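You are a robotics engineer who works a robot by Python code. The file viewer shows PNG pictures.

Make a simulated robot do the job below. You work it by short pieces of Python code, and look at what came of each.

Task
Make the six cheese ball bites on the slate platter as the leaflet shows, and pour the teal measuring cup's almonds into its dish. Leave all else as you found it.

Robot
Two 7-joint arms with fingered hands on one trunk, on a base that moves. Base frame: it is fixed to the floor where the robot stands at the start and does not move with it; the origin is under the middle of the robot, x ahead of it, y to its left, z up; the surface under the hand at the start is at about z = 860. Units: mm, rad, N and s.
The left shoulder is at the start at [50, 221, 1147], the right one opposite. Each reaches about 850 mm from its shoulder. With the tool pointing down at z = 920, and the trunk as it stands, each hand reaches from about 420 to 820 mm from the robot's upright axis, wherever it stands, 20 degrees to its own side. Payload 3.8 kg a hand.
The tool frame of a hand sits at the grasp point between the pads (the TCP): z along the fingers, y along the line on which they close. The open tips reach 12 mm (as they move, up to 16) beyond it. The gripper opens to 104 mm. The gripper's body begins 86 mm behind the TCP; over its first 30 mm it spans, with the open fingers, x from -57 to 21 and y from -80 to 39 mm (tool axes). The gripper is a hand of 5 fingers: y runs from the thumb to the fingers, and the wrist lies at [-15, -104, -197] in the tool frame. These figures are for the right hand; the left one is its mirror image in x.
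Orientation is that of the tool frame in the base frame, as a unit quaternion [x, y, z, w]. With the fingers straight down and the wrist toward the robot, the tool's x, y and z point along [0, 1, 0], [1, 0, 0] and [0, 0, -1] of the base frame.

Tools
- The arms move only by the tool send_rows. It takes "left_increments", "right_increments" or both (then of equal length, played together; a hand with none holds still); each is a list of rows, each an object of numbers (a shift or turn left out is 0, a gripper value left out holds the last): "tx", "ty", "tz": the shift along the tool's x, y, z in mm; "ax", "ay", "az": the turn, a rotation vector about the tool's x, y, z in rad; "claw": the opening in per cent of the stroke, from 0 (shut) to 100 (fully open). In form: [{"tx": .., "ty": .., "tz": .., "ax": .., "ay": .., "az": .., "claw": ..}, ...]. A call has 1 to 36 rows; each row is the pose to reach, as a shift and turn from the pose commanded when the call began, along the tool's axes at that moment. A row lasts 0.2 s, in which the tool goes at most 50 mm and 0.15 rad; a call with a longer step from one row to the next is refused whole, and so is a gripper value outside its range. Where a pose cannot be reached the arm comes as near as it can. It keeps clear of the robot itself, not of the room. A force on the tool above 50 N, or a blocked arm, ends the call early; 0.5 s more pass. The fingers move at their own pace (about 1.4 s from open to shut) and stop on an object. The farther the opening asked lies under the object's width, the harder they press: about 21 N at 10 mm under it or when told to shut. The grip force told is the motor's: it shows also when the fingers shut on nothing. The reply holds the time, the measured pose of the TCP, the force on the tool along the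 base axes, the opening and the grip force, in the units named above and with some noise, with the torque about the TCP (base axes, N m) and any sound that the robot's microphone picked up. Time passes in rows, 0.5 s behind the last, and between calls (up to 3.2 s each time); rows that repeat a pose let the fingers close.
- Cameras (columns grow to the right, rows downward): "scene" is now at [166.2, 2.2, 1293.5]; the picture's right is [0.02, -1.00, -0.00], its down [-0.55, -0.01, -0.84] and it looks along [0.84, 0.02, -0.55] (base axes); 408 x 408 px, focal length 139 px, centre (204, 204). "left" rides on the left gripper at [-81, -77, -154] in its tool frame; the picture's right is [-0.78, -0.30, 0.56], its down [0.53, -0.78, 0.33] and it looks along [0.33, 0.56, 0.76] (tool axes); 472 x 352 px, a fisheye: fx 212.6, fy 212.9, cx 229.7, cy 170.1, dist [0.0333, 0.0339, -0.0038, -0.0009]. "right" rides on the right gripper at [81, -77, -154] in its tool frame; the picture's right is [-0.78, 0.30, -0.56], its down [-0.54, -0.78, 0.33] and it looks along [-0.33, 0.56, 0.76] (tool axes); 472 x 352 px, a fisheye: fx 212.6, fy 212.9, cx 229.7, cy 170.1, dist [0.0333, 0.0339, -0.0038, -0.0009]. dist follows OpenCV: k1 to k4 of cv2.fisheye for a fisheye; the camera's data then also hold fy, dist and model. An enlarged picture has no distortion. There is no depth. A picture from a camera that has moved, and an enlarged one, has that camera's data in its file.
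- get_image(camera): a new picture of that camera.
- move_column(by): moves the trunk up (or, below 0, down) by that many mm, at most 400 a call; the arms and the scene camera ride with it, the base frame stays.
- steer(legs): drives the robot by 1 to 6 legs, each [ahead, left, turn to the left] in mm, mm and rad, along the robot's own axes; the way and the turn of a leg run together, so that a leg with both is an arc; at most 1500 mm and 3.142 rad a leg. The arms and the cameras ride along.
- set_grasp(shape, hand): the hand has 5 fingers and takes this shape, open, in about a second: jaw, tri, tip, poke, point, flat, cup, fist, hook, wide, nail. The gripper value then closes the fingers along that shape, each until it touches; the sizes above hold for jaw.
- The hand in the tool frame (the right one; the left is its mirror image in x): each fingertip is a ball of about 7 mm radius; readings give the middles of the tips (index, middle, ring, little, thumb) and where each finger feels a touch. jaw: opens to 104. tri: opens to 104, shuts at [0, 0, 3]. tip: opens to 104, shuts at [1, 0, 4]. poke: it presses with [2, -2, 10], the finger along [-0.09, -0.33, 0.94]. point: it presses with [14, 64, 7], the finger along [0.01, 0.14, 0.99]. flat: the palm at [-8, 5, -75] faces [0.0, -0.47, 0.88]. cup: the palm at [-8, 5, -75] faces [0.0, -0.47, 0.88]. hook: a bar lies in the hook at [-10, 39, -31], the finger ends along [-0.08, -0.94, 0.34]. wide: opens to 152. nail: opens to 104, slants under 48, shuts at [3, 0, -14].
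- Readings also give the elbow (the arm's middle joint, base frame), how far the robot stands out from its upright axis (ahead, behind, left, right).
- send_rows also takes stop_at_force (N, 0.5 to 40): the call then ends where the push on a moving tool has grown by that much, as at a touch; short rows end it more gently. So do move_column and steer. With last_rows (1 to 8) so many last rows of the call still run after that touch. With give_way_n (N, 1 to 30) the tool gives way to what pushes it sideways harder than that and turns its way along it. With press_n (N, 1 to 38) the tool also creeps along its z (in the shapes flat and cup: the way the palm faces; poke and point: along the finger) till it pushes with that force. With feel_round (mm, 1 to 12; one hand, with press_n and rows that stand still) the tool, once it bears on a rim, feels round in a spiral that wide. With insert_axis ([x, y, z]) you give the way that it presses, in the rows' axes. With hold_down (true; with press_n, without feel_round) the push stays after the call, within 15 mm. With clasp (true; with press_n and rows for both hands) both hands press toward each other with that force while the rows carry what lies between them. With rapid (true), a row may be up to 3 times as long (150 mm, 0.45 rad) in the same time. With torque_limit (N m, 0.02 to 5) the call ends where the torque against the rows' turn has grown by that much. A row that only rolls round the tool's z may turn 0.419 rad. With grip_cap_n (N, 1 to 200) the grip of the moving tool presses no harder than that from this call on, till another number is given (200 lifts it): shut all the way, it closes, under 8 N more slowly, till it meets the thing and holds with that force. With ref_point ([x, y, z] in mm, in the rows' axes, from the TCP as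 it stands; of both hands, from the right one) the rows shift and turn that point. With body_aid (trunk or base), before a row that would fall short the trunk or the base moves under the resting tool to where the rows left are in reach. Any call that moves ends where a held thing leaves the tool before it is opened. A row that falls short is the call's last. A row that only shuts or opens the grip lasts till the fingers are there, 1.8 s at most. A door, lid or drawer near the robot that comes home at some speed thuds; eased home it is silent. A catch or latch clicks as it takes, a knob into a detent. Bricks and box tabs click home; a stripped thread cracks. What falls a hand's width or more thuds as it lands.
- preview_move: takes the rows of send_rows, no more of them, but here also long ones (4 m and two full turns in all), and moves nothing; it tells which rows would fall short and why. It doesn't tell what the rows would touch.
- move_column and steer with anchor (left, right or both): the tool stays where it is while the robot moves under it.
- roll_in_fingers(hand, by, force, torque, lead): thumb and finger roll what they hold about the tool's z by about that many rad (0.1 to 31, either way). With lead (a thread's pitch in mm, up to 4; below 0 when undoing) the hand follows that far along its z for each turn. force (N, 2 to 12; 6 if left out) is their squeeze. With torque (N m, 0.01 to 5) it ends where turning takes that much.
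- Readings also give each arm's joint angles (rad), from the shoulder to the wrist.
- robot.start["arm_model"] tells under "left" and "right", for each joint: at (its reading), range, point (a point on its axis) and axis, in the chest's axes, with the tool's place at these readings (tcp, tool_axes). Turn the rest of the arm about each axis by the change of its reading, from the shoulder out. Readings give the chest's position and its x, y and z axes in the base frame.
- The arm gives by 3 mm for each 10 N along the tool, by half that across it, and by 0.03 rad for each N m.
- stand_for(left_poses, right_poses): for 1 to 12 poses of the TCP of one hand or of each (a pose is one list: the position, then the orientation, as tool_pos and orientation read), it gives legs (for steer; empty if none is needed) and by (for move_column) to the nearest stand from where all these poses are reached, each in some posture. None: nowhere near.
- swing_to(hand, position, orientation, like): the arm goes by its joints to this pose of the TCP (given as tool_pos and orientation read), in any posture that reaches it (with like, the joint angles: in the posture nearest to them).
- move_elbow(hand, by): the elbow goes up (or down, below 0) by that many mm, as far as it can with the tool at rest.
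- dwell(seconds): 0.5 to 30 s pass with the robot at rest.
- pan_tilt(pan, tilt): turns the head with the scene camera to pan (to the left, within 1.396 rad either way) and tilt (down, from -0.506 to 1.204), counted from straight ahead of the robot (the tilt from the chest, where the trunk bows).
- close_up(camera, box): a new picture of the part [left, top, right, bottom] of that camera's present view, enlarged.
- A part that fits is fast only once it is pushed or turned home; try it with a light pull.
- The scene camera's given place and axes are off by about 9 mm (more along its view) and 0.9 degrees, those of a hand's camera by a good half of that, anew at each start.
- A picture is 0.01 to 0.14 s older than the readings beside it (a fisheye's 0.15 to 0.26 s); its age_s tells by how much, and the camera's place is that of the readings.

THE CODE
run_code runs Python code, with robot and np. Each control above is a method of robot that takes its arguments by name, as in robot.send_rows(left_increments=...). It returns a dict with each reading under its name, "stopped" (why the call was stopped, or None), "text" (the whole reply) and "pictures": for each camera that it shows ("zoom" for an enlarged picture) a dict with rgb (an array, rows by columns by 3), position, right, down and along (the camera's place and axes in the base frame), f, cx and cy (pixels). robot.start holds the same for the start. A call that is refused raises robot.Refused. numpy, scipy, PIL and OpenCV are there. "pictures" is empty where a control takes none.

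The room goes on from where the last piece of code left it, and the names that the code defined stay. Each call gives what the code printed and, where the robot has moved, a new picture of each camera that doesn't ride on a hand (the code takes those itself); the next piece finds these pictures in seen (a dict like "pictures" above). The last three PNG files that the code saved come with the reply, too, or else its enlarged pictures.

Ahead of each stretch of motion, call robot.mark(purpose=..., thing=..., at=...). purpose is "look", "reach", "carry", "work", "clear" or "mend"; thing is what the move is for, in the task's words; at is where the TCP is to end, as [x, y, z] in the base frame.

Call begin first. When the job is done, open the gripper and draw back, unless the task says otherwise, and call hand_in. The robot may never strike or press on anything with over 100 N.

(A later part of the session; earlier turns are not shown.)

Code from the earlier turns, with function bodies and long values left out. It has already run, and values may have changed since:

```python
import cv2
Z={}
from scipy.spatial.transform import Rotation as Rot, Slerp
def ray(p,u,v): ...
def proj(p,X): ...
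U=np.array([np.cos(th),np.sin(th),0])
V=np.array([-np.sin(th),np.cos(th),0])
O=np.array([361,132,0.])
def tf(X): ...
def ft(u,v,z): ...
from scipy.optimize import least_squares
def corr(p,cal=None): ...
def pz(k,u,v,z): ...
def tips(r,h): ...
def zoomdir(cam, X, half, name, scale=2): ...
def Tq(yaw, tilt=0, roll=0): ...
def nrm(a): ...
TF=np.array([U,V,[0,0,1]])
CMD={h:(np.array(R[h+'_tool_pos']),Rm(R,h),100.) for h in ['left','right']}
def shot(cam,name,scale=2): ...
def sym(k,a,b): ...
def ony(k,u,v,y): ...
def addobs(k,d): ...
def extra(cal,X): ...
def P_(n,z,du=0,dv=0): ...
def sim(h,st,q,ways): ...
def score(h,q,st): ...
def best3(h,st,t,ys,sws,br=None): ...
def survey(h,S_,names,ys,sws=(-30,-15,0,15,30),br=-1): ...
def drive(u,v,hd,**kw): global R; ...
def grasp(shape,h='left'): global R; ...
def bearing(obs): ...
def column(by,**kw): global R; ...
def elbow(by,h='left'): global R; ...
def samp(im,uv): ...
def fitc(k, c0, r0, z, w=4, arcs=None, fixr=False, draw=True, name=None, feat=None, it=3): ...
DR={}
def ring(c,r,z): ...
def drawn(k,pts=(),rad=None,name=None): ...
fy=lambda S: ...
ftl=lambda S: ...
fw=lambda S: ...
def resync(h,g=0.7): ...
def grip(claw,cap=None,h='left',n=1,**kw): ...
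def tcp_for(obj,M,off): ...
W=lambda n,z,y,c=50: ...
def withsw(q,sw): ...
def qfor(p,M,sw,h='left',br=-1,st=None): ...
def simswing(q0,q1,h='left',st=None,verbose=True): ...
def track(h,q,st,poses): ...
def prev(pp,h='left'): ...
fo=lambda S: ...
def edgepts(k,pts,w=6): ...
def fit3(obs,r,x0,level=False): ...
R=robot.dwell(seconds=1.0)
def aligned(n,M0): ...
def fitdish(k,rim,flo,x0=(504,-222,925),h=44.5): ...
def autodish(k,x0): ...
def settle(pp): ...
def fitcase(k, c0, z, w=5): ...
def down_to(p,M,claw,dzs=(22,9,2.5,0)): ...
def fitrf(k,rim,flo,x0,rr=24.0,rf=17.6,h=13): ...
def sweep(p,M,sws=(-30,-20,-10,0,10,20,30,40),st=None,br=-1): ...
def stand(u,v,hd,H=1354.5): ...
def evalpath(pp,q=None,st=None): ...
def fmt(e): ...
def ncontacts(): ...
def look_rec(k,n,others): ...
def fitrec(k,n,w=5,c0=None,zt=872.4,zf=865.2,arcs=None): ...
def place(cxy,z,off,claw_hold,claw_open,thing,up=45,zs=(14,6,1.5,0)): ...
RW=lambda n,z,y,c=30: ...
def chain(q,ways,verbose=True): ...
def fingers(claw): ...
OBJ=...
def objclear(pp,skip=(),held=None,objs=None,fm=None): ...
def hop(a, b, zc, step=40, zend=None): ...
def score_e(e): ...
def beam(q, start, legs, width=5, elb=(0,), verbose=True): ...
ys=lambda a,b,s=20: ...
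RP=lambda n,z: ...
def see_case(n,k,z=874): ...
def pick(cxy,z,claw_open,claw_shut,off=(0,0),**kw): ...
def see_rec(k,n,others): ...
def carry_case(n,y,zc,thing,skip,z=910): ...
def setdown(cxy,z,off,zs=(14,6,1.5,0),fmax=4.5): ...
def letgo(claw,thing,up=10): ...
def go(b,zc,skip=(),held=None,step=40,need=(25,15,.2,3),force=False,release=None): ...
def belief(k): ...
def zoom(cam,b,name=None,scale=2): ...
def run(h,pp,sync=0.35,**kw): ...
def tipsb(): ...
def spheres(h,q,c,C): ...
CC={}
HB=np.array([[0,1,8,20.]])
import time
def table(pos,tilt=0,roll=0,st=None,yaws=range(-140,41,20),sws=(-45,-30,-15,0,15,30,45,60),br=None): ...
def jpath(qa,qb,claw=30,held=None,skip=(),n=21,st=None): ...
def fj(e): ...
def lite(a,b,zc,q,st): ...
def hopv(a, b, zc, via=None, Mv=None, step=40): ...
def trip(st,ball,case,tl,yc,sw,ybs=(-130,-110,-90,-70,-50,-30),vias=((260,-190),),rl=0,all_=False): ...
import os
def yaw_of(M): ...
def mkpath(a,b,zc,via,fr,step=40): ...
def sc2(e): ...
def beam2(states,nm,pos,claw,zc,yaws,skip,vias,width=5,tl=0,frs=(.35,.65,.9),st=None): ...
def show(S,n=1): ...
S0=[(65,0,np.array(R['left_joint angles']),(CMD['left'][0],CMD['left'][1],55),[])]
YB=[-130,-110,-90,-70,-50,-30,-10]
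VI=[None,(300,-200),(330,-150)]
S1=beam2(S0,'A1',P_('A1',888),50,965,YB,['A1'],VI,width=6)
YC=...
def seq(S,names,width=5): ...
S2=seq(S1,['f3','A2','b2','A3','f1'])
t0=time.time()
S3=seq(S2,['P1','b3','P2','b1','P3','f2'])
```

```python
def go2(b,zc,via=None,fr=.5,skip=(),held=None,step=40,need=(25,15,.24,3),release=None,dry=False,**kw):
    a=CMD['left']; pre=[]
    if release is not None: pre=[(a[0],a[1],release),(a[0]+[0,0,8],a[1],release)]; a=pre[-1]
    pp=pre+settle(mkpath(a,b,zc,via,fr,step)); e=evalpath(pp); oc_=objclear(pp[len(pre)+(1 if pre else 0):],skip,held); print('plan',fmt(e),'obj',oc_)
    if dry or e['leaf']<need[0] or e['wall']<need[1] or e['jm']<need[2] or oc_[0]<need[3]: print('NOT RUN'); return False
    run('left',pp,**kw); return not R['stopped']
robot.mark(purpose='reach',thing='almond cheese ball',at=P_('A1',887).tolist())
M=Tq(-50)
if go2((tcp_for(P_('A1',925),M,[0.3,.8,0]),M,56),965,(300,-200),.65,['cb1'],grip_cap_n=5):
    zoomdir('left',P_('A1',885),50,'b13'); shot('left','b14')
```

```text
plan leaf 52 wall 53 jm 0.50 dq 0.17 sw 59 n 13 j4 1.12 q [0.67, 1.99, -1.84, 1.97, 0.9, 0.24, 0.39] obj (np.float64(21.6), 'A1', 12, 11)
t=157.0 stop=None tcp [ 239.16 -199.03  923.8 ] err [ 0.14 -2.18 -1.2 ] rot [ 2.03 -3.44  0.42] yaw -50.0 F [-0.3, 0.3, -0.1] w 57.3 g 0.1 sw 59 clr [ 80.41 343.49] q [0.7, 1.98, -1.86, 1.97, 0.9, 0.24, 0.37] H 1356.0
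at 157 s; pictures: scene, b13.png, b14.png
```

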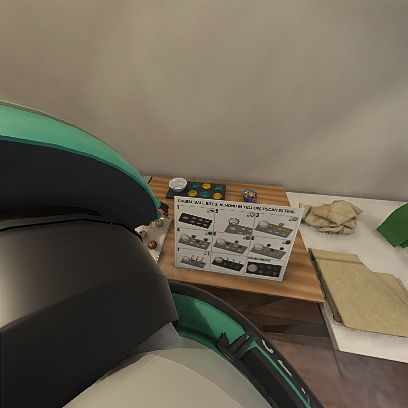

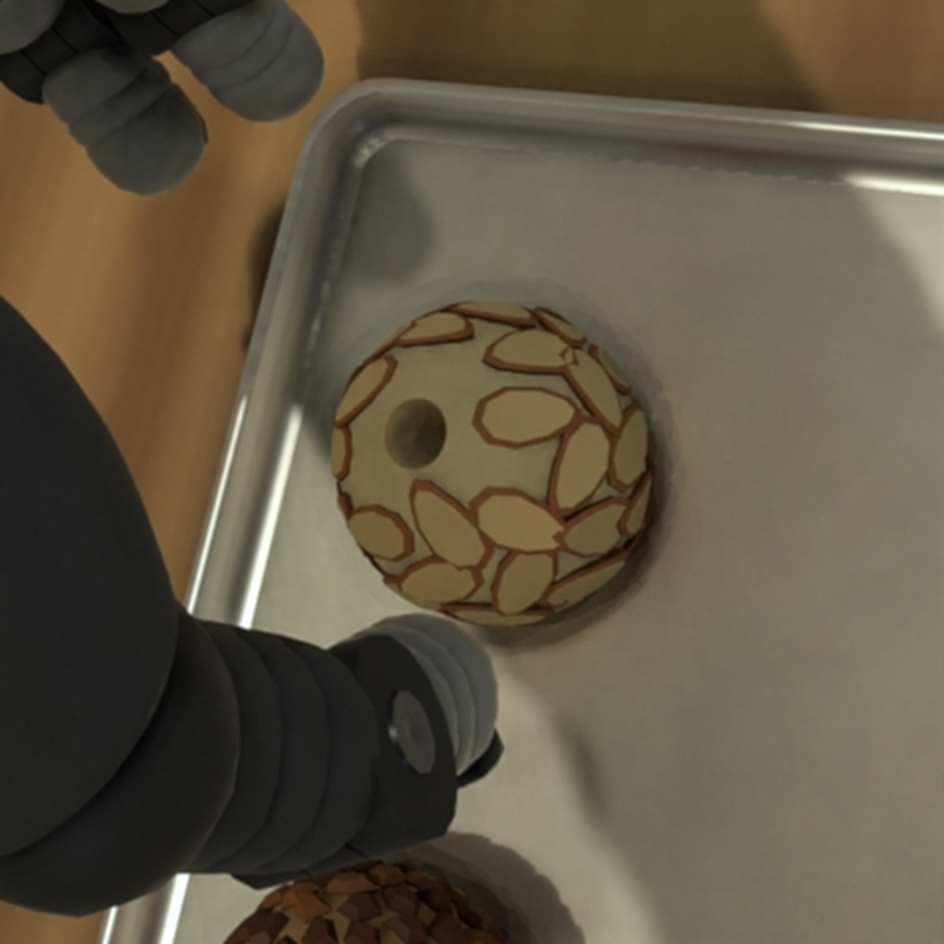

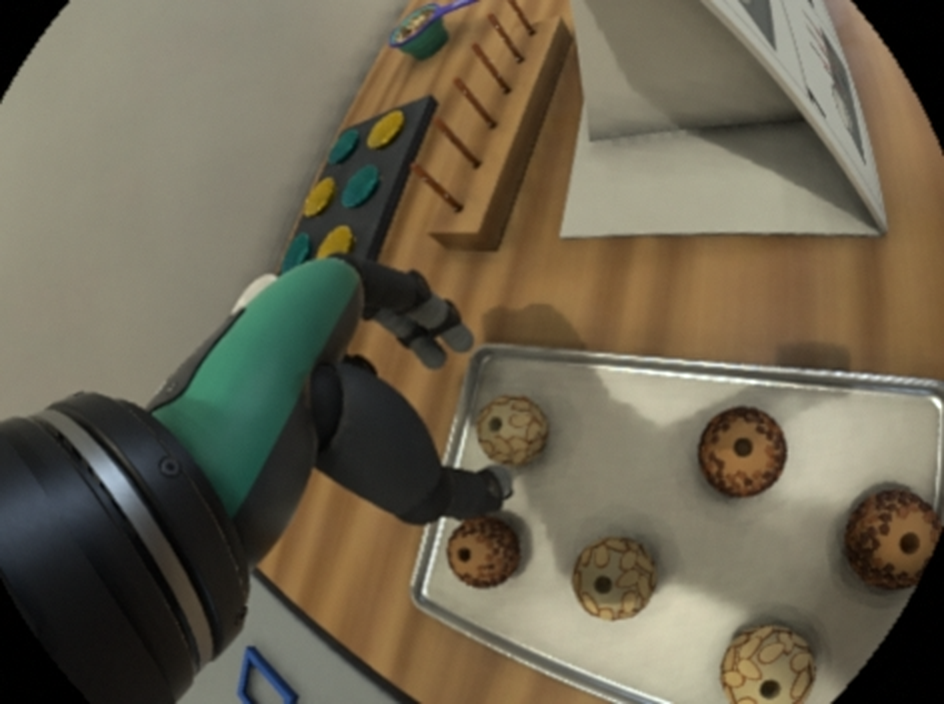

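```python
def px(q,X): return proj(q,np.array(X,float))
def fithole(k,X0,w=7,verbose=True):
    # centre of the dark hole near the world point X0 -> ray (o,d), pixel
    q=corr(Z[k]); im=cv2.GaussianBlur(Z[k]['rgb'].astype(np.float32),(0,0),.7); g=im[...,0]; X0=np.array(X0,float)
    an=np.radians(np.arange(0,360,10.)); D=np.cos(an)[:,None]*U+np.sin(an)[:,None]*V; gs=np.arange(-w,w+.01,.5); du,dv=np.meshgrid(gs,gs); Cc=X0+du.reshape(-1,1)*U+dv.reshape(-1,1)*V
    f=lambda r,C:samp(im,proj(q,C[:,None,:]+r*D[None]))[...,0]
    a=np.maximum(f(3.0,Cc),f(1.5,Cc)); b=np.minimum(f(5.2,Cc),f(6.2,Cc)); s=np.clip((b-a)/(b+8),-.2,.3).mean(1); c=Cc[s.argmax()]
    for i in range(2):
        rr=np.arange(2.4,6.01,.05); P=c+rr[None,:,None]*D[:,None,:]; S=samp(im,proj(q,P))[...,0]; gr=np.gradient(S,axis=1); j=gr.argmax(1); E=P[np.arange(len(an)),j]; E2=(E-O)@TF.T
        r_=least_squares(lambda x:np.linalg.norm(E2[:,:2]-x[:2],axis=1)-x[2],[*tf(c)[:2],4.1],loss='cauchy',f_scale=.2); c=ft(*r_.x[:2],X0[2])
    DR.setdefault(k,[]).append(ring(r_.x[:2],r_.x[2],X0[2]))
    if verbose: print(f'{k}: hole {np.round(r_.x[:2],1)} at z {X0[2]:.1f} dia {2*r_.x[2]:.2f} score {s.max():.2f} inl {(np.abs(r_.fun)<.25).sum()}/36')
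    return c
def fitsil(k,X0,w=3.5,rb=19.75,excl=None):
    # the ball's outline near the centre X0 -> centre on the ray at the distance of X0, and apparent diameter
    q=corr(Z[k]); im=cv2.GaussianBlur(Z[k]['rgb'].astype(np.float32),(0,0),.8); o=np.array(q['position']); c=np.array(X0,float); an=np.radians(np.arange(0,360,4.)); r=rb
    for ww in (w,1.6):
        d=nrm(c-o); L_=np.linalg.norm(c-o); e1=nrm(np.cross(d,[0,0,1.])); e2=np.cross(d,e1); D=np.c_[np.cos(an),np.sin(an)]; rr=r+np.arange(-ww,ww+.01,.1); P2=rr[None,:,None]*D[:,None,:]
        uv=proj(q,c+P2[...,0:1]*e1+P2[...,1:2]*e2); S=samp(im,uv); f=(S[...,0]-S[...,2])/(S.sum(-1)+20); n=5
        ins=np.stack([f[:,max(0,j-n):j+1].mean(1) for j in range(len(rr))],1); out=np.stack([f[:,j:j+n+1].mean(1) for j in range(len(rr))],1); gr=np.abs(ins-out); gr[:,:3]=0; gr[:,-3:]=0
        j=gr.argmax(1); i=np.arange(len(an)); ok=gr.max(1)>.025; E=P2[i,j][ok]
        s=least_squares(lambda x:np.r_[np.linalg.norm(E-x[:2],axis=1)-x[2],(x[2]-rb)*.5],[0,0,r],loss='cauchy',f_scale=.35); c=c+s.x[0]*e1+s.x[1]*e2; r=s.x[2]
    DR.setdefault(k,[]).append(c+r*(np.cos(an)[:,None]*e1+np.sin(an)[:,None]*e2)); print(f'{k}: ball {tf(c).round(1)} dia {2*r:.1f} inl {(np.abs(s.fun)<.4).sum()}/{len(E)}'); return c
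def onz(k,X,z): o=np.array(corr(Z[k])['position']); return o+(X-o)*(z-o[2])/(X[2]-o[2])
DR['b13']=[]; h=fithole('b13',P_('A1',898.8)); c=fitsil('b13',h-[0,0,19.4]); print(tf(onz('b13',c,879.4))); drawn('b13',tips(R,'left')[[0,1,4]],7)
```

```text
b13: hole [ 237.  -196.2] at z 898.8 dia 8.01 score 0.30 inl 36/36
b13: ball [ 238.4 -196.1  880.2] dia 36.4 inl 41/88
[ 238.86 -196.18  879.4 ]
at 157 s; pictures: b13.png
```

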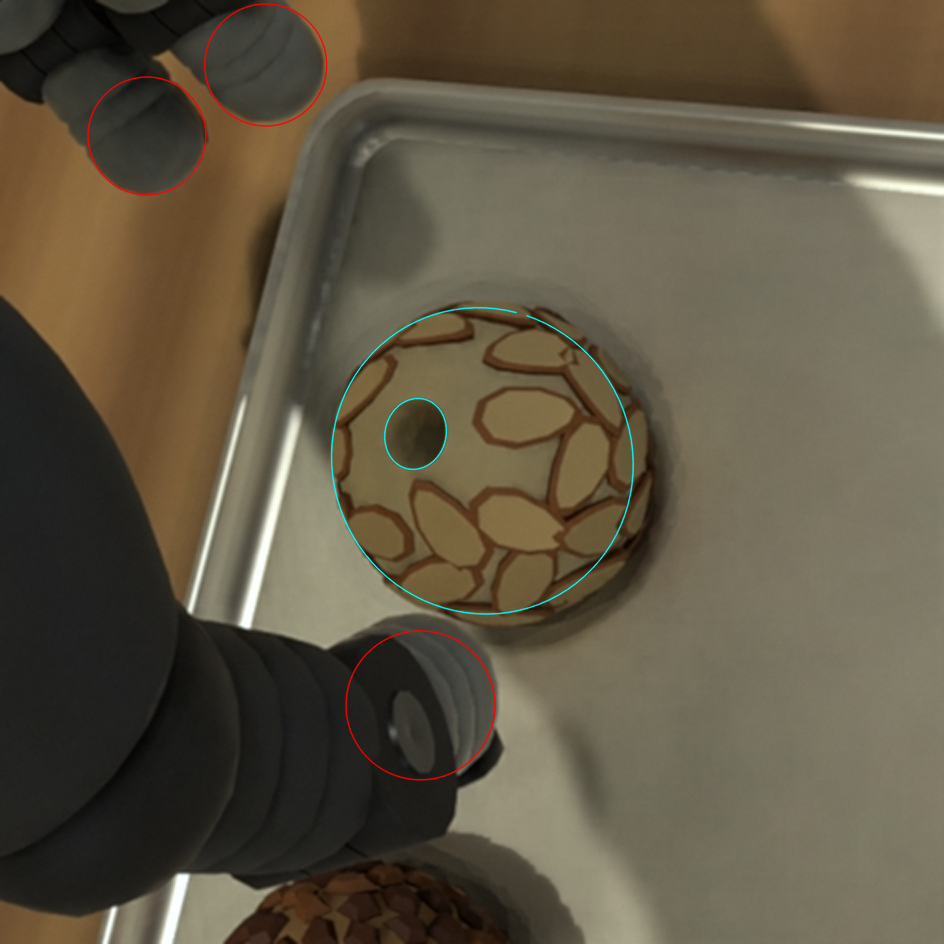

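```python
def onz(p,u,v,z,s=1):
    o,d=ray(p,u/s,v/s); return o+d*(z-o[2])/d[2]
def slide(k,X,z): o=np.array(corr(Z[k])['position']); return o+(X-o)*(z-o[2])/(X[2]-o[2])
print(pz('b13',494,464,879.4),pz('b13',494,464,880.4), 'mm per px',np.linalg.norm(h-[0,0,19.4]-corr(Z['b13'])['position'])/Z['b13']['f']/2*322)
OB=(0.3,0.8)
print(pick(tf(h)[:2],887.5,52,22,off=OB,grip_cap_n=5))
zoomdir('left',P_('A1',885),50,'b15')
```

```text
[ 236.93 -195.91  879.4 ] [ 236.38 -195.86  880.4 ] mm per px 40.33499773692885
pick leaf 80 wall 347 jm 0.53 dq 0.08 sw 60 n 5 j4 1.87 q [0.85, 1.88, -2.04, 1.87, 1.01, 0.26, 0.23]
t=159.2 stop=None tcp [ 237.01 -196.81  886.4 ] err [ 0.79 -1.06 -1.1 ] rot [ 0.52 -0.88  3.05] yaw -49.8 F [-0.2, 0.9, 0.5] w 34.8 g 3.3 sw 60 clr [ 78.75 347.37] q [0.85, 1.88, -2.05, 1.88, 1.03, 0.26, 0.22] H 1356.0
    left_touch : [[-6.6, 17.9, 5.1], [4.4, 18.2, 4.1], None, None, [-1.2, -17.0, 4.2]]
   tips [-9.3, 22.7, 3.9] [8.9, 23.9, 2.6] [0.2, -23.4, 2.2]
True
at 159 s; pictures: scene, b15.png
```

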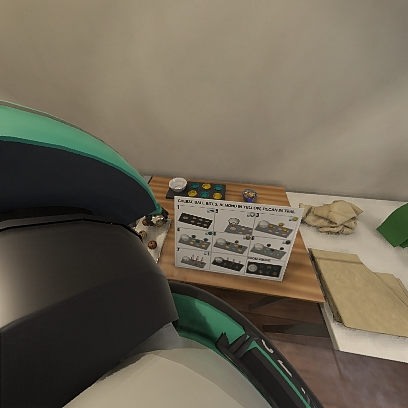

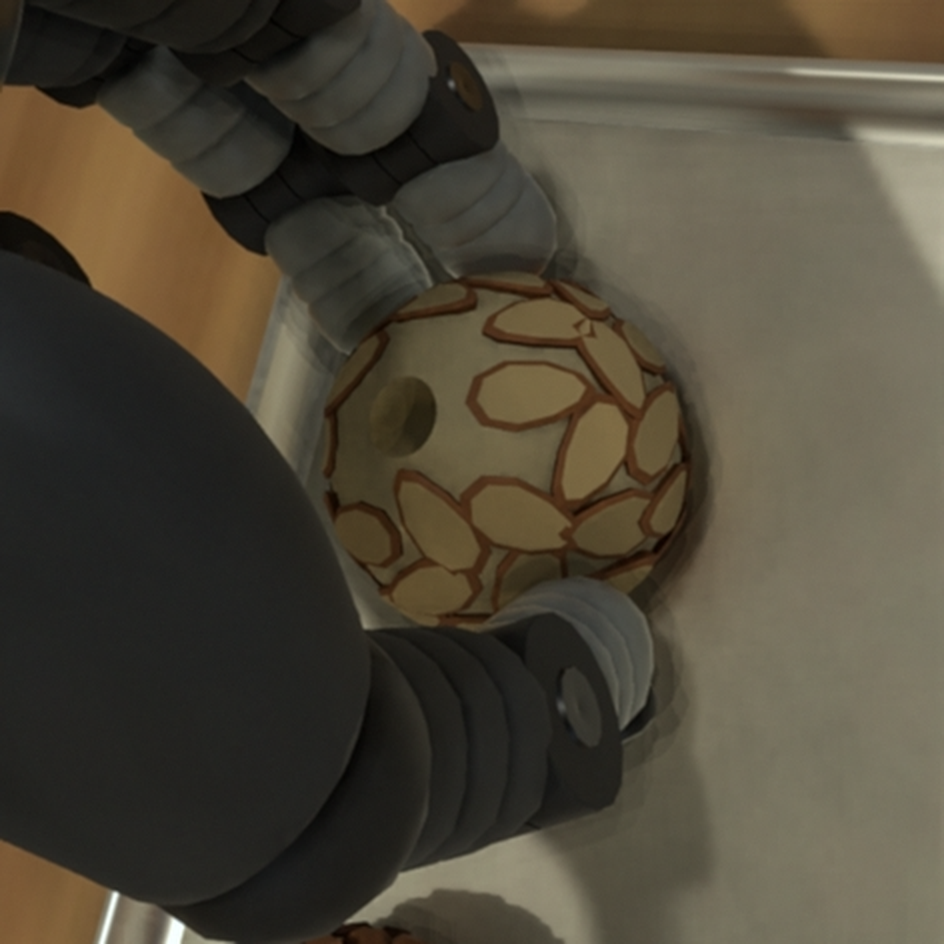

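```python
def intool(X): p,M,_=CMD['left']; return M.T@(np.array(X)-p)
DR['b15']=[]; h=fithole('b15',ft(237,-196.2,898.8)); print('hole in tool',intool(h),'centre',intool(ft(*pz('b15',508,452,879.4))))
def now(claw=None): return [(65,0,np.array(R['left_joint angles']),(CMD['left'][0],CMD['left'][1],claw or CMD['left'][2]),[])]
t0=time.time(); S=seq(now(),['f3','A2'],width=5); show(S,3); print(time.time()-t0)
```

```text
b15: hole [ 238.3 -197.2] at z 898.8 dia 7.77 score 0.18 inl 25/36
hole in tool [  0.69   1.97 -11.68] centre [0.88 2.67 7.72]
score 53
   f3 -10 (330, -150) 0.35 leaf 38 wall 128 jm 0.50 dq 0.19 sw 8 n 12 j4 1.36 q [0.92, 1.05, -1.44, 1.36, 0.61, -0.75, 1.31]
   A2 -50 (330, -150) 0.65 leaf 40 wall 128 jm 0.43 dq 0.22 sw 79 n 12 j4 1.45 q [0.68, 1.94, -2.13, 1.89, 1.12, 0.5, 0.06]
score 53
   f3 -10 (330, -150) 0.35 leaf 38 wall 128 jm 0.50 dq 0.19 sw 8 n 12 j4 1.36 q [0.92, 1.05, -1.44, 1.36, 0.61, -0.75, 1.31]
   A2 -70 (330, -150) 0.35 leaf 41 wall 128 jm 0.45 dq 0.17 sw 75 n 15 j4 1.45 q [0.69, 1.92, -2.08, 1.79, 0.56, 0.56, 0.33]
score 53
   f3 -10 (330, -150) 0.35 leaf 38 wall 128 jm 0.50 dq 0.19 sw 8 n 12 j4 1.36 q [0.92, 1.05, -1.44, 1.36, 0.61, -0.75, 1.31]
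   A2 -90 (330, -150) 0.35 leaf 40 wall 128 jm 0.50 dq 0.26 sw 84 n 17 j4 1.45 q [0.03, 1.84, -1.52, 1.7, 0.5, 0.72, 0.22]
17.553535223007202
at 159 s; pictures: none, as the robot has not moved
```

```python
OBJ.pop('A1',None); OB3=np.array([.4,1.3,0])
def carry_ball(n,y,via,fr,thing,z=912,zc=962):
    robot.mark(purpose='carry',thing=thing,at=ft(*CC[n],894).tolist()); M=Tq(y)
    return go2((tcp_for(ft(*CC[n],z),M,OB3),M,CMD['left'][2]),zc,via,fr,['c'+n],HB,step=40)
if carry_ball('f3',-10,(330,-160),.35,'almond cheese ball'):
    zoomdir('left',RP('f3',890),55,'b16')
```

```text
plan leaf 38 wall 129 jm 0.51 dq 0.22 sw 9 n 16 j4 1.42 q [0.99, 1.08, -1.51, 1.42, 0.64, -0.77, 1.32] obj (np.float64(26.6), 'P1', 0, 0)
t=162.9 stop=None tcp [ 466.73 -466.76  912.5 ] err [-0.36 -0.04  0.5 ] rot [-2.81 -0.27  3.41] yaw -9.8 F [0.1, -0.5, -0.1] w 31.9 g 5.2 sw 8 clr [ 70.41 128.56] q [0.96, 1.08, -1.46, 1.42, 0.63, -0.78, 1.3] H 1356.0
    left_touch : [[-6.7, 17.0, 4.8], [5.4, 19.2, 5.1], None, None, [-1.2, -17.9, 4.9]]
at 163 s; pictures: scene, b16.png
```

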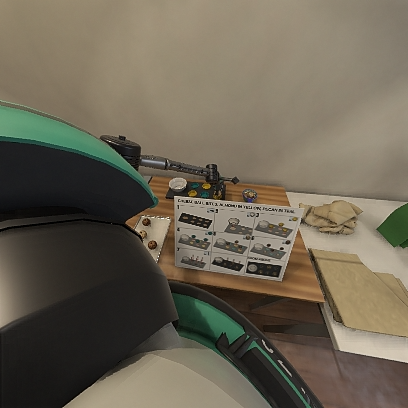

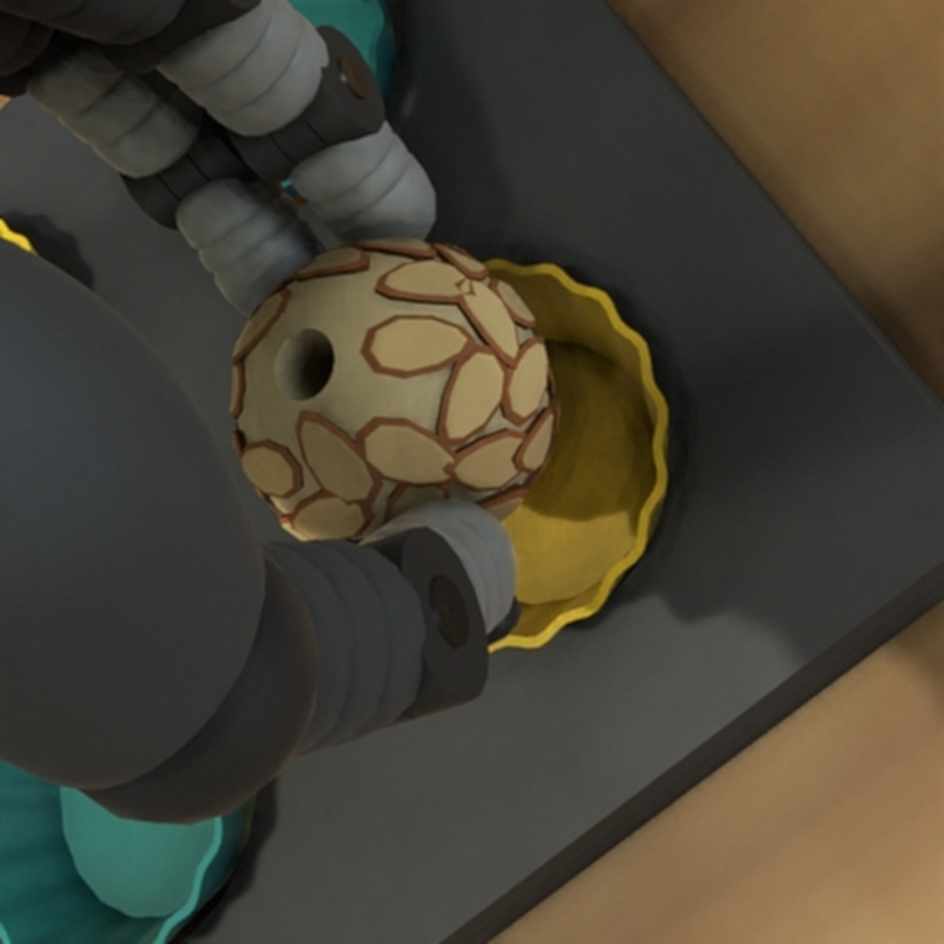

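```python
def tool2w(x): p,M,_=CMD['left']; return p+M@np.array(x,float)
def fitsil(k,X0,w=2.5,rb=20.1):
    # the ball's outline near the centre X0: outermost strong colour edge, radius held near rb
    q=corr(Z[k]); im=cv2.GaussianBlur(Z[k]['rgb'].astype(np.float32),(0,0),.8); o=np.array(q['position']); c=np.array(X0,float); an=np.radians(np.arange(0,360,3.)); D=np.c_[np.cos(an),np.sin(an)]
    d=nrm(c-o); e1=nrm(np.cross(d,[0,0,1.])); e2=np.cross(d,e1); gs=np.arange(-w,w+.01,.25); best_=[]
    def S(C,r): P2=C[:,None,:]+r*D[None]; X=samp(im,proj(q,c+P2[...,0:1]*e1+P2[...,1:2]*e2))+6; return np.log(X)
    Cc=np.array([(a,b) for a in gs for b in gs]); df=lambda a,b:np.linalg.norm((a-b)-(a-b).mean(-1,keepdims=True)*.75,axis=-1)
    A_,B_,C_=S(Cc,rb-.9),S(Cc,rb+.6),S(Cc,rb+2); sc=(np.clip(df(A_,B_),0,.3)-np.clip(df(B_,C_),0,.3)).mean(1); wt=np.exp((sc-sc.max())/.004); x=(Cc*wt[:,None]).sum(0)/wt.sum(); c=c+x[0]*e1+x[1]*e2
    DR.setdefault(k,[]).append(c+rb*(D[:,:1]*e1+D[:,1:]*e2)); return c
def held(k):
    p,M,_=CMD['left']; h=fithole(k,tool2w([.5,1.5,-12.4]),w=6,verbose=False); c=slide(k,fitsil(k,tool2w([.5,1.5,7])),p[2]-7); a,b=intool(h),intool(c)
    print(f'  ball in tool {b[:2].round(1)}, hole {a[:2].round(1)}, lean {np.degrees((a-b)[:2]/19.4).round(0)}'); return b,a
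DR['b16']=[]; b,a=held('b16'); cc=fitcase('b16',CC['f3'],881,w=3); print(cc-CC['f3']); drawn('b16')
```

```text
ball in tool [0.1 0.8], hole [-1.3  0.1], lean [-4. -2.]
b16: case centre [ 467.8 -464.6] dia 48.8 pts 67
[-0.68  1.96]
at 163 s; pictures: b16.png
```

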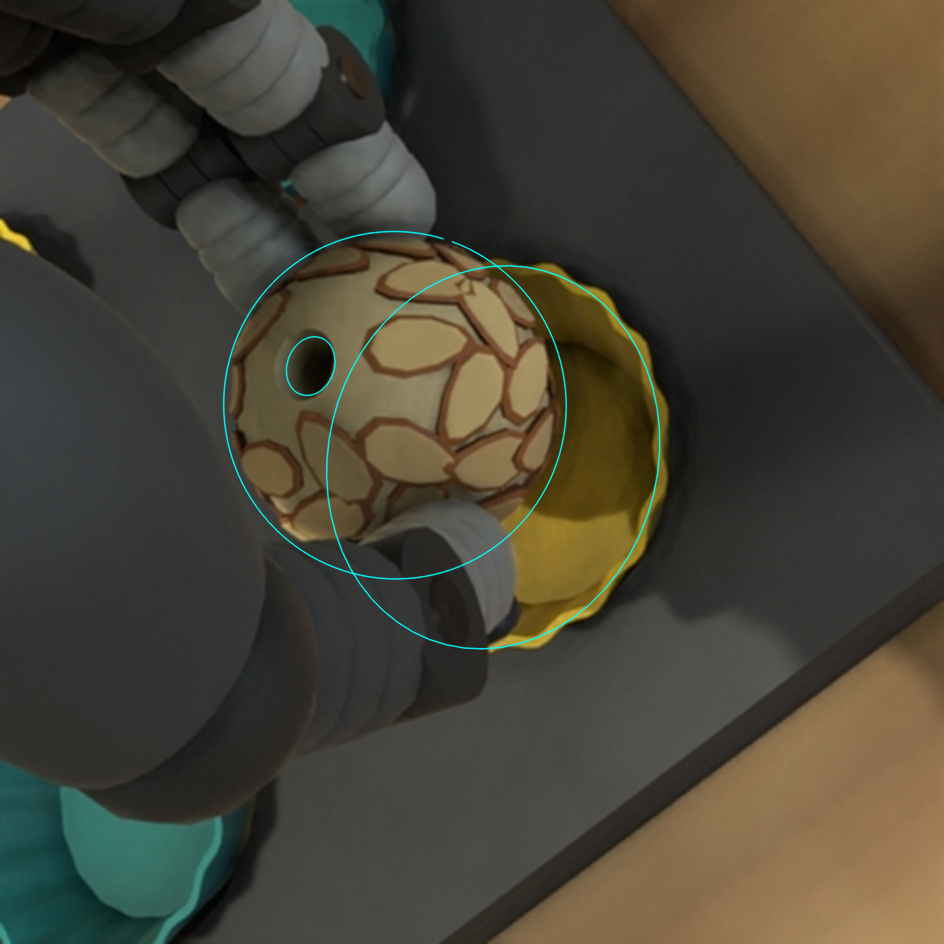

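```python
if setdown(cc,893,(b[0],b[1]),zs=(10,4,1,0),fmax=3.5):
    letgo(50,'almond cheese ball',up=12)
zoomdir('left',RP('f3',890),55,'b17')
```

```text
t=163.9 stop=None tcp [ 466.38 -464.59  895.  ] err [-0.59 -0.02  2.  ] rot [-2.12 -0.2   2.58] yaw -9.8 F [0.3, 0.7, 2.8] w 31.8 g 4.6 sw 8 clr [ 62.33 129.13] q [0.92, 1.06, -1.46, 1.38, 0.61, -0.75, 1.32] H 1356.6
    left_touch : [[-7.0, 17.0, 5.4], [7.4, 18.7, 7.9], None, None, [0.6, -18.2, 4.9]]
t=165.6 stop=None tcp [ 466.54 -463.9   905.1 ] err [-0.43  0.67  0.1 ] rot [-2.12 -0.2   2.58] yaw -9.8 F [-0.5, 0.2, 0.3] w 52.4 g 0.2 sw 8 clr [ 67.45 129.17] q [0.94, 1.08, -1.45, 1.41, 0.62, -0.77, 1.31] H 1356.6
at 166 s; pictures: scene, b17.png
```

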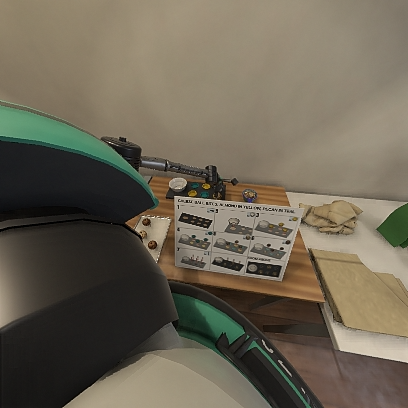

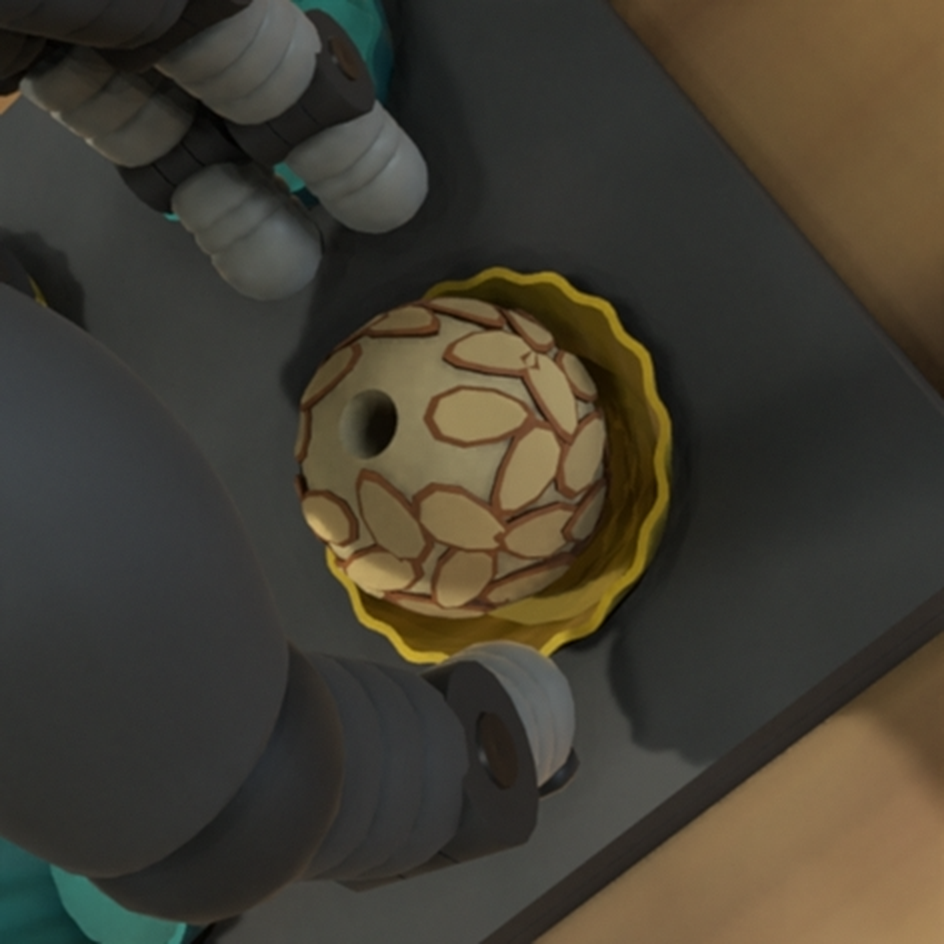

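```python
def fithole(k,X0,w=6,verbose=True,rh=4.05):
    q=corr(Z[k]); im=cv2.GaussianBlur(Z[k]['rgb'].astype(np.float32),(0,0),.6); c=np.array(X0,float)
    an=np.radians(np.arange(0,360,10.)); D=np.cos(an)[:,None]*U+np.sin(an)[:,None]*V; f=lambda r,C:np.log(samp(im,proj(q,C[:,None,:]+r*D[None]))+5)
    def df(a,b): d=a-b; m=d.mean(-1,keepdims=True); return np.linalg.norm(d-m,axis=-1)*2.5+np.abs(m[...,0])
    for ww,stp,e in ((w,.4,.8),(.9,.1,.35)):
        gs=np.arange(-ww,ww+.01,stp); du,dv=np.meshgrid(gs,gs); Cc=c+du.reshape(-1,1)*U+dv.reshape(-1,1)*V; a,b,b2=f(rh-e,Cc),f(rh+e,Cc),f(rh+e+1.2,Cc)
        s=(np.clip(df(a,b),0,.22)-np.clip(df(b,b2),0,.22)).mean(1)
        if ww==w: s=s+.15*np.clip((b-f(1.8,Cc)).mean((1,2)),0,.6)
        wt=np.exp((s-s.max())/.004); c=(Cc*wt[:,None]).sum(0)/wt.sum()
    DR.setdefault(k,[]).append(ring(tf(c)[:2],rh,c[2]))
    if verbose: print(f'{k}: hole {tf(c).round(1)} score {s.max():.2f}')
    return c
def seated(k,n,zc=885):
    DR[k]=[]; cc=fitcase(k,CC[n],881,w=3); h=fithole(k,ft(*cc,zc+19)); c=slide(k,fitsil(k,ft(*cc,zc),rb=19.7),zc); print('  ball-case',(tf(c)[:2]-cc).round(1),'hole-ball',(tf(h)-tf(c))[:2].round(1)); drawn(k); return tf(h),tf(c)
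HOLE={}
HOLE['f3']=seated('b17','f3')
OBJ['Bf3']=(*CC['f3'],19.5,905)
t0=time.time(); S=seq(now(),['A2','b2'],width=5); show(S,3); print(time.time()-t0)
```

```text
b17: case centre [ 469.5 -464.9] dia 48.6 pts 100
b17: hole [ 470.5 -463.7  904. ] score 0.12
  ball-case [1.6 1.2] hole-ball [-0.6 -0.1]
score 53
   A2 -50 (330, -150) 0.65 leaf 38 wall 130 jm 0.43 dq 0.21 sw 79 n 12 j4 1.49 q [0.69, 1.94, -2.14, 1.89, 1.12, 0.5, 0.06]
   b2 -20 (330, -150) 0.65 leaf 74 wall 46 jm 0.41 dq 0.19 sw -10 n 12 j4 0.96 q [0.62, 0.95, -0.82, 0.96, 0.99, -0.59, 0.32]
score 53
   A2 -50 (330, -150) 0.65 leaf 38 wall 130 jm 0.43 dq 0.21 sw 79 n 12 j4 1.49 q [0.69, 1.94, -2.14, 1.89, 1.12, 0.5, 0.06]
   b2 -5 (330, -150) 0.35 leaf 72 wall 54 jm 0.41 dq 0.17 sw 2 n 12 j4 1.02 q [0.8, 0.99, -1.17, 1.02, 0.8, -0.64, 0.93]
score 53
   A2 -50 (330, -150) 0.65 leaf 38 wall 130 jm 0.43 dq 0.21 sw 79 n 12 j4 1.49 q [0.69, 1.94, -2.14, 1.89, 1.12, 0.5, 0.06]
   b2 -20 (300, -200) 0.35 leaf 43 wall 46 jm 0.41 dq 0.18 sw 3 n 11 j4 0.96 q [0.78, 1.01, -1.14, 0.96, 1.12, -0.51, 0.42]
16.087446451187134
at 166 s; pictures: b17.png
```

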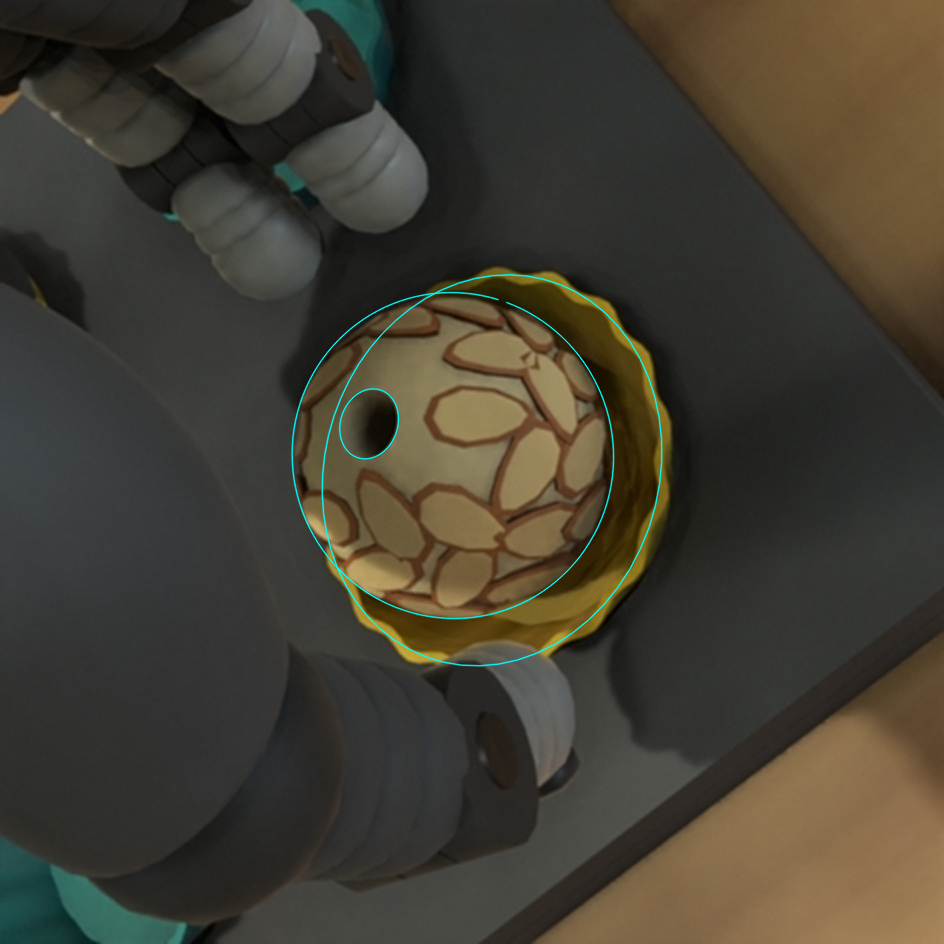

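```python
def reach_ball(n,y,via,fr,thing,k,skip=(),zc=962,release=None):
    robot.mark(purpose='reach',thing=thing,at=P_(n,887).tolist()); M=Tq(y)
    if not go2((tcp_for(P_(n,925,-2,.8),M,[0.3,.8,0]),M,54),zc,via,fr,skip,release=release): return None
    zoomdir('left',P_(n,885),50,k); DR[k]=[]; h=fithole(k,P_(n,898.8,-2,.8)); c=slide(k,fitsil(k,h-[0,0,19.4],rb=19.7),879.4); print('  centre',tf(c).round(1)); drawn(k); return (tf(h)[:2]+tf(c)[:2])/2
xy=reach_ball('A2',-50,(330,-155),.65,'almond cheese ball','b18',['Bf3','cf3'])
```

```text
plan leaf 37 wall 129 jm 0.41 dq 0.21 sw 75 n 17 j4 1.46 q [0.67, 2.08, -2.07, 1.99, 0.96, 0.46, 0.19] obj (np.float64(19.9), 'A2', 16, 11)
t=169.5 stop=None tcp [ 162.4  -140.32  923.5 ] err [-2.41 -0.27 -1.5 ] rot [-1.02  1.72  1.43] yaw -49.9 F [0.0, -0.1, 0.5] w 55.3 g 0.0 sw 78 clr [131.79 418.54] q [0.55, 2.06, -2.0, 1.99, 1.06, 0.5, 0.12] H 1356.8
b18: hole [ 165.  -140.4  898.8] score 0.15
  centre [ 165.7 -140.5  879.4]
at 170 s; pictures: scene, b18.png
```

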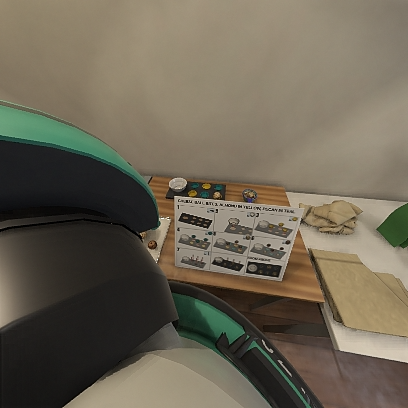

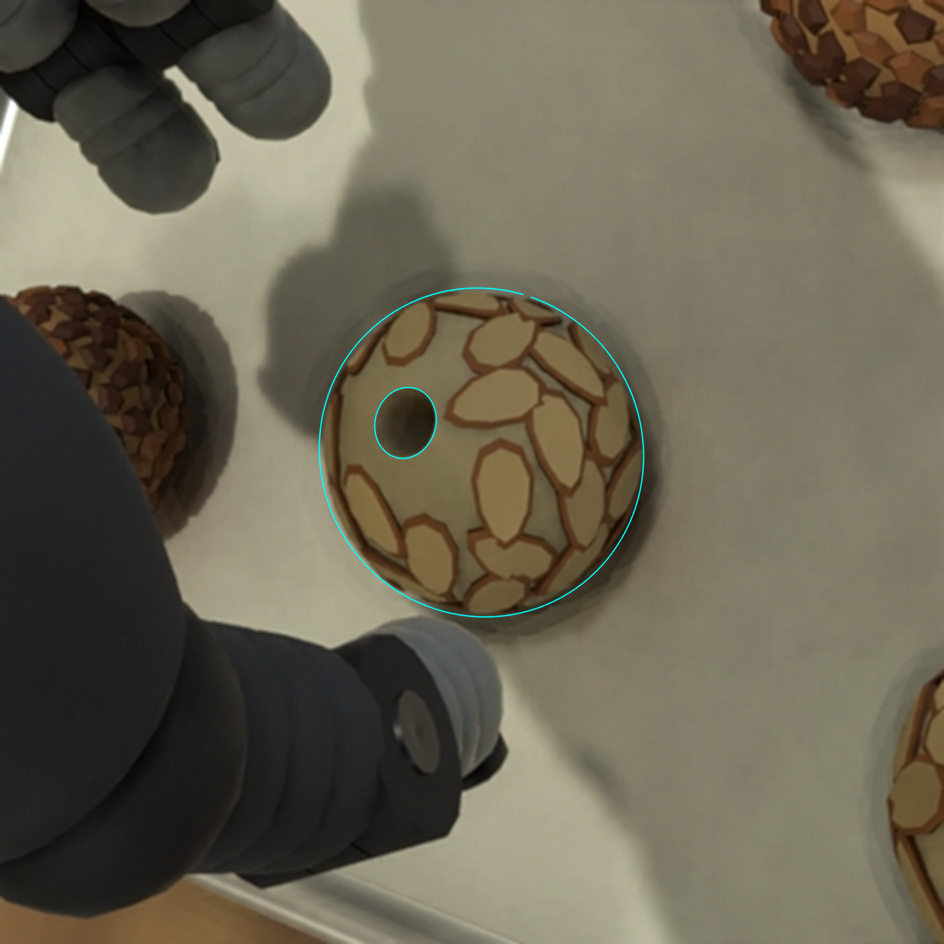

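```python
def held(k):
    p,M,_=CMD['left']; h=fithole(k,tool2w([.3,1,-11.5]),w=6,verbose=False); c=slide(k,fitsil(k,tool2w([.3,1,7]),rb=19.4),p[2]-7); a,b=intool(h),intool(c)
    print(f'  ball in tool {b[:2].round(1)}, hole {a[:2].round(1)}, lean {np.degrees((a-b)[:2]/18.5).round(0)}'); return b,a
def over(n,k):
    zoomdir('left',RP(n,890),55,k); DR[k]=[]; b,a=held(k); cc=fitcase(k,CC[n],881,w=3); print('  case off',cc-CC[n]); drawn(k); return b,cc
if pick(xy,887.5,52,22,off=OB):
    OBJ.pop('A2',None)
    if carry_ball('b2',-15,(330,-165),.45,'almond cheese ball'): b,cc=over('b2','b19')
```

```text
pick leaf 133 wall 418 jm 0.46 dq 0.06 sw 81 n 5 j4 1.89 q [0.63, 1.93, -2.11, 1.89, 1.15, 0.53, 0.03]
t=171.9 stop=None tcp [ 163.89 -139.5   887.8 ] err [-0.71  0.57  0.3 ] rot [-0.77  1.3   1.08] yaw -49.9 F [0.2, -0.4, 1.1] w 30.4 g 5.4 sw 81 clr [132.64 418.51] q [0.62, 1.93, -2.1, 1.89, 1.15, 0.53, 0.04] H 1356.8
    left_touch : [[-6.9, 16.9, 5.9], [6.7, 17.0, 5.8], None, None, [-0.9, -17.5, 4.4]]
   tips [-8.6, 20.6, 4.1] [9.1, 20.0, 4.2] [0.0, -24.2, 3.3]
plan leaf 69 wall 48 jm 0.42 dq 0.16 sw -6 n 17 j4 1.04 q [0.66, 1.0, -0.91, 1.04, 0.91, -0.63, 0.55] obj (np.float64(27.8), 'dish', 9, 14)
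t=175.8 stop=None tcp [ 546.47 -389.62  912.3 ] err [1.62 1.04 0.3 ] rot [2.82 0.15 2.83] yaw -14.8 F [-0.8, 0.6, -0.7] w 31.3 g 5.0 sw -10 clr [86.27 47.33] q [0.62, 0.98, -0.82, 1.04, 0.88, -0.66, 0.53] H 1354.6
    left_touch : [[-7.2, 16.8, 5.3], [5.3, 16.3, 5.0], None, None, [-1.3, -17.0, 5.0]]
  ball in tool [-1.2 -0.4], hole [-1.1 -0.2], lean [0. 1.]
b19: case centre [ 545.1 -389.5] dia 49.5 pts 72
  case off [-1.11  1.14]
at 176 s; pictures: scene, b19.png
```

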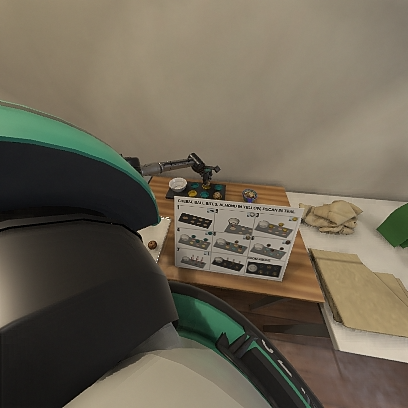

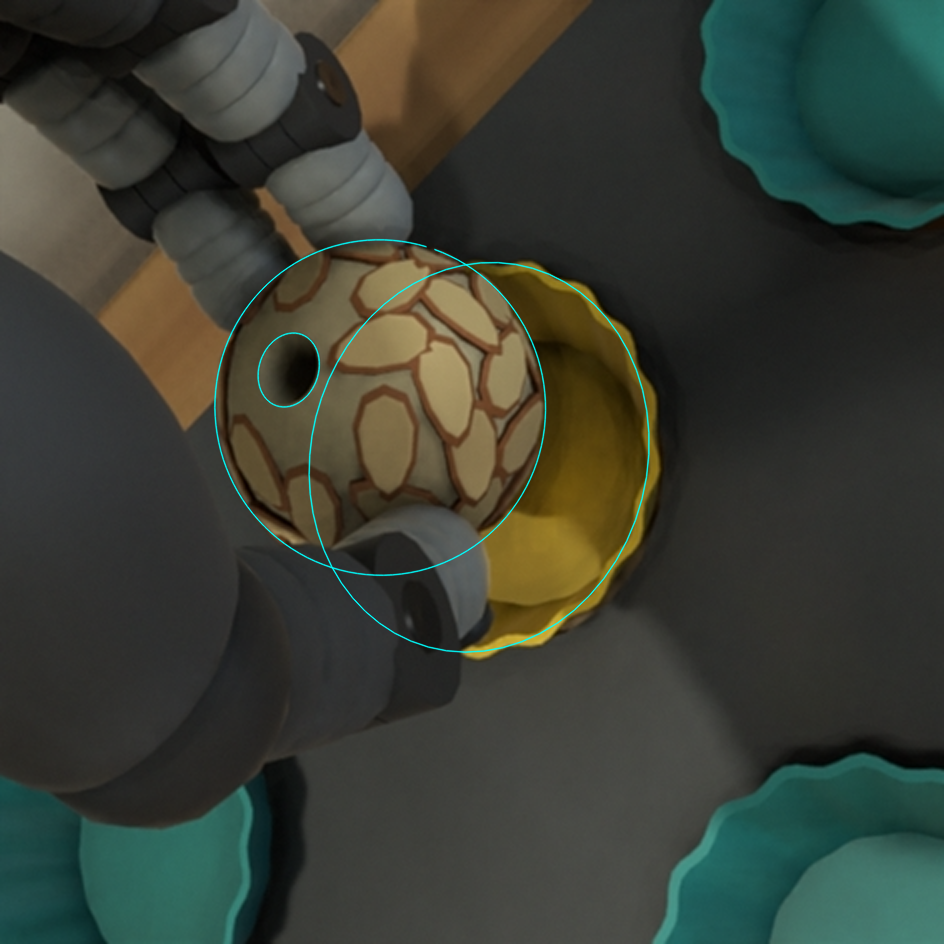

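```python
def put(n,cc,b,thing,k,z=894):
    if setdown(cc,z,(b[0],b[1]),zs=(10,4,1,0),fmax=4):
        letgo(50,thing,up=12); zoomdir('left',RP(n,890),55,k); HOLE[n]=seated(k,n,885.5); OBJ['B'+n]=(*CC[n],19.5,905); return True
if put('b2',cc+[-.3,-.4],b+[.3,.3,0],'almond cheese ball','b20'):
    S=seq(now(),['A3','f1'],width=5); show(S,3)
```

```text
t=176.8 stop=None tcp [ 545.41 -389.31  895.7 ] err [ 0.33 -0.27  1.7 ] rot [ 0.79 -1.38  2.13] yaw -14.8 F [0.2, -0.2, 3.0] w 29.9 g 4.8 sw -10 clr [77.36 48.52] q [0.62, 0.95, -0.82, 0.98, 0.88, -0.62, 0.5] H 1355.6
    left_touch : [[-8.3, 14.8, 6.0], [5.9, 15.4, 5.0], None, None, [-3.4, -21.6, 7.2]]
t=178.6 stop=None tcp [ 545.21 -389.56  906.7 ] err [ 0.12 -0.51  0.7 ] rot [ 3.62 -1.23  2.13] yaw -14.8 F [-0.2, 0.1, -0.4] w 52.1 g 0.0 sw -10 clr [84.29 48.18] q [0.62, 0.97, -0.82, 1.03, 0.87, -0.65, 0.52] H 1355.6
b20: case centre [ 547.2 -387.2] dia 49.5 pts 100
b20: hole [ 549.4 -387.   904.5] score 0.11
  ball-case [2.6 0. ] hole-ball [-0.3  0.2]
score 65
   A3 -70 (330, -150) 0.35 leaf 74 wall 49 jm 0.42 dq 0.18 sw 98 n 14 j4 1.13 q [0.36, 1.88, -2.06, 1.86, 0.95, 0.73, -0.1]
   f1 -10 (330, -150) 0.35 leaf 70 wall 128 jm 0.43 dq 0.14 sw 14 n 14 j4 1.45 q [0.34, 1.32, -0.9, 1.45, 0.69, -0.55, 1.08]
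score 59
   A3 -50 (300, -200) 0.9 leaf 44 wall 50 jm 0.39 dq 0.20 sw 107 n 12 j4 1.13 q [0.18, 1.85, -1.98, 1.94, 1.4, 0.84, -0.22]
   f1 -30 (300, -200) 0.5 leaf 45 wall 118 jm 0.38 dq 0.16 sw 19 n 11 j4 1.35 q [0.49, 1.35, -1.09, 1.35, 1.29, -0.32, 0.28]
score 60
   A3 -70 (330, -150) 0.35 leaf 74 wall 49 jm 0.42 dq 0.18 sw 98 n 14 j4 1.13 q [0.36, 1.88, -2.06, 1.86, 0.95, 0.73, -0.1]
   f1 -10 (330, -150) 0.65 leaf 65 wall 128 jm 0.42 dq 0.43 sw 28 n 13 j4 1.45 q [1.1, 1.36, -1.82, 1.45, 0.66, -0.45, 1.34]
at 179 s; pictures: scene, b20.png
```

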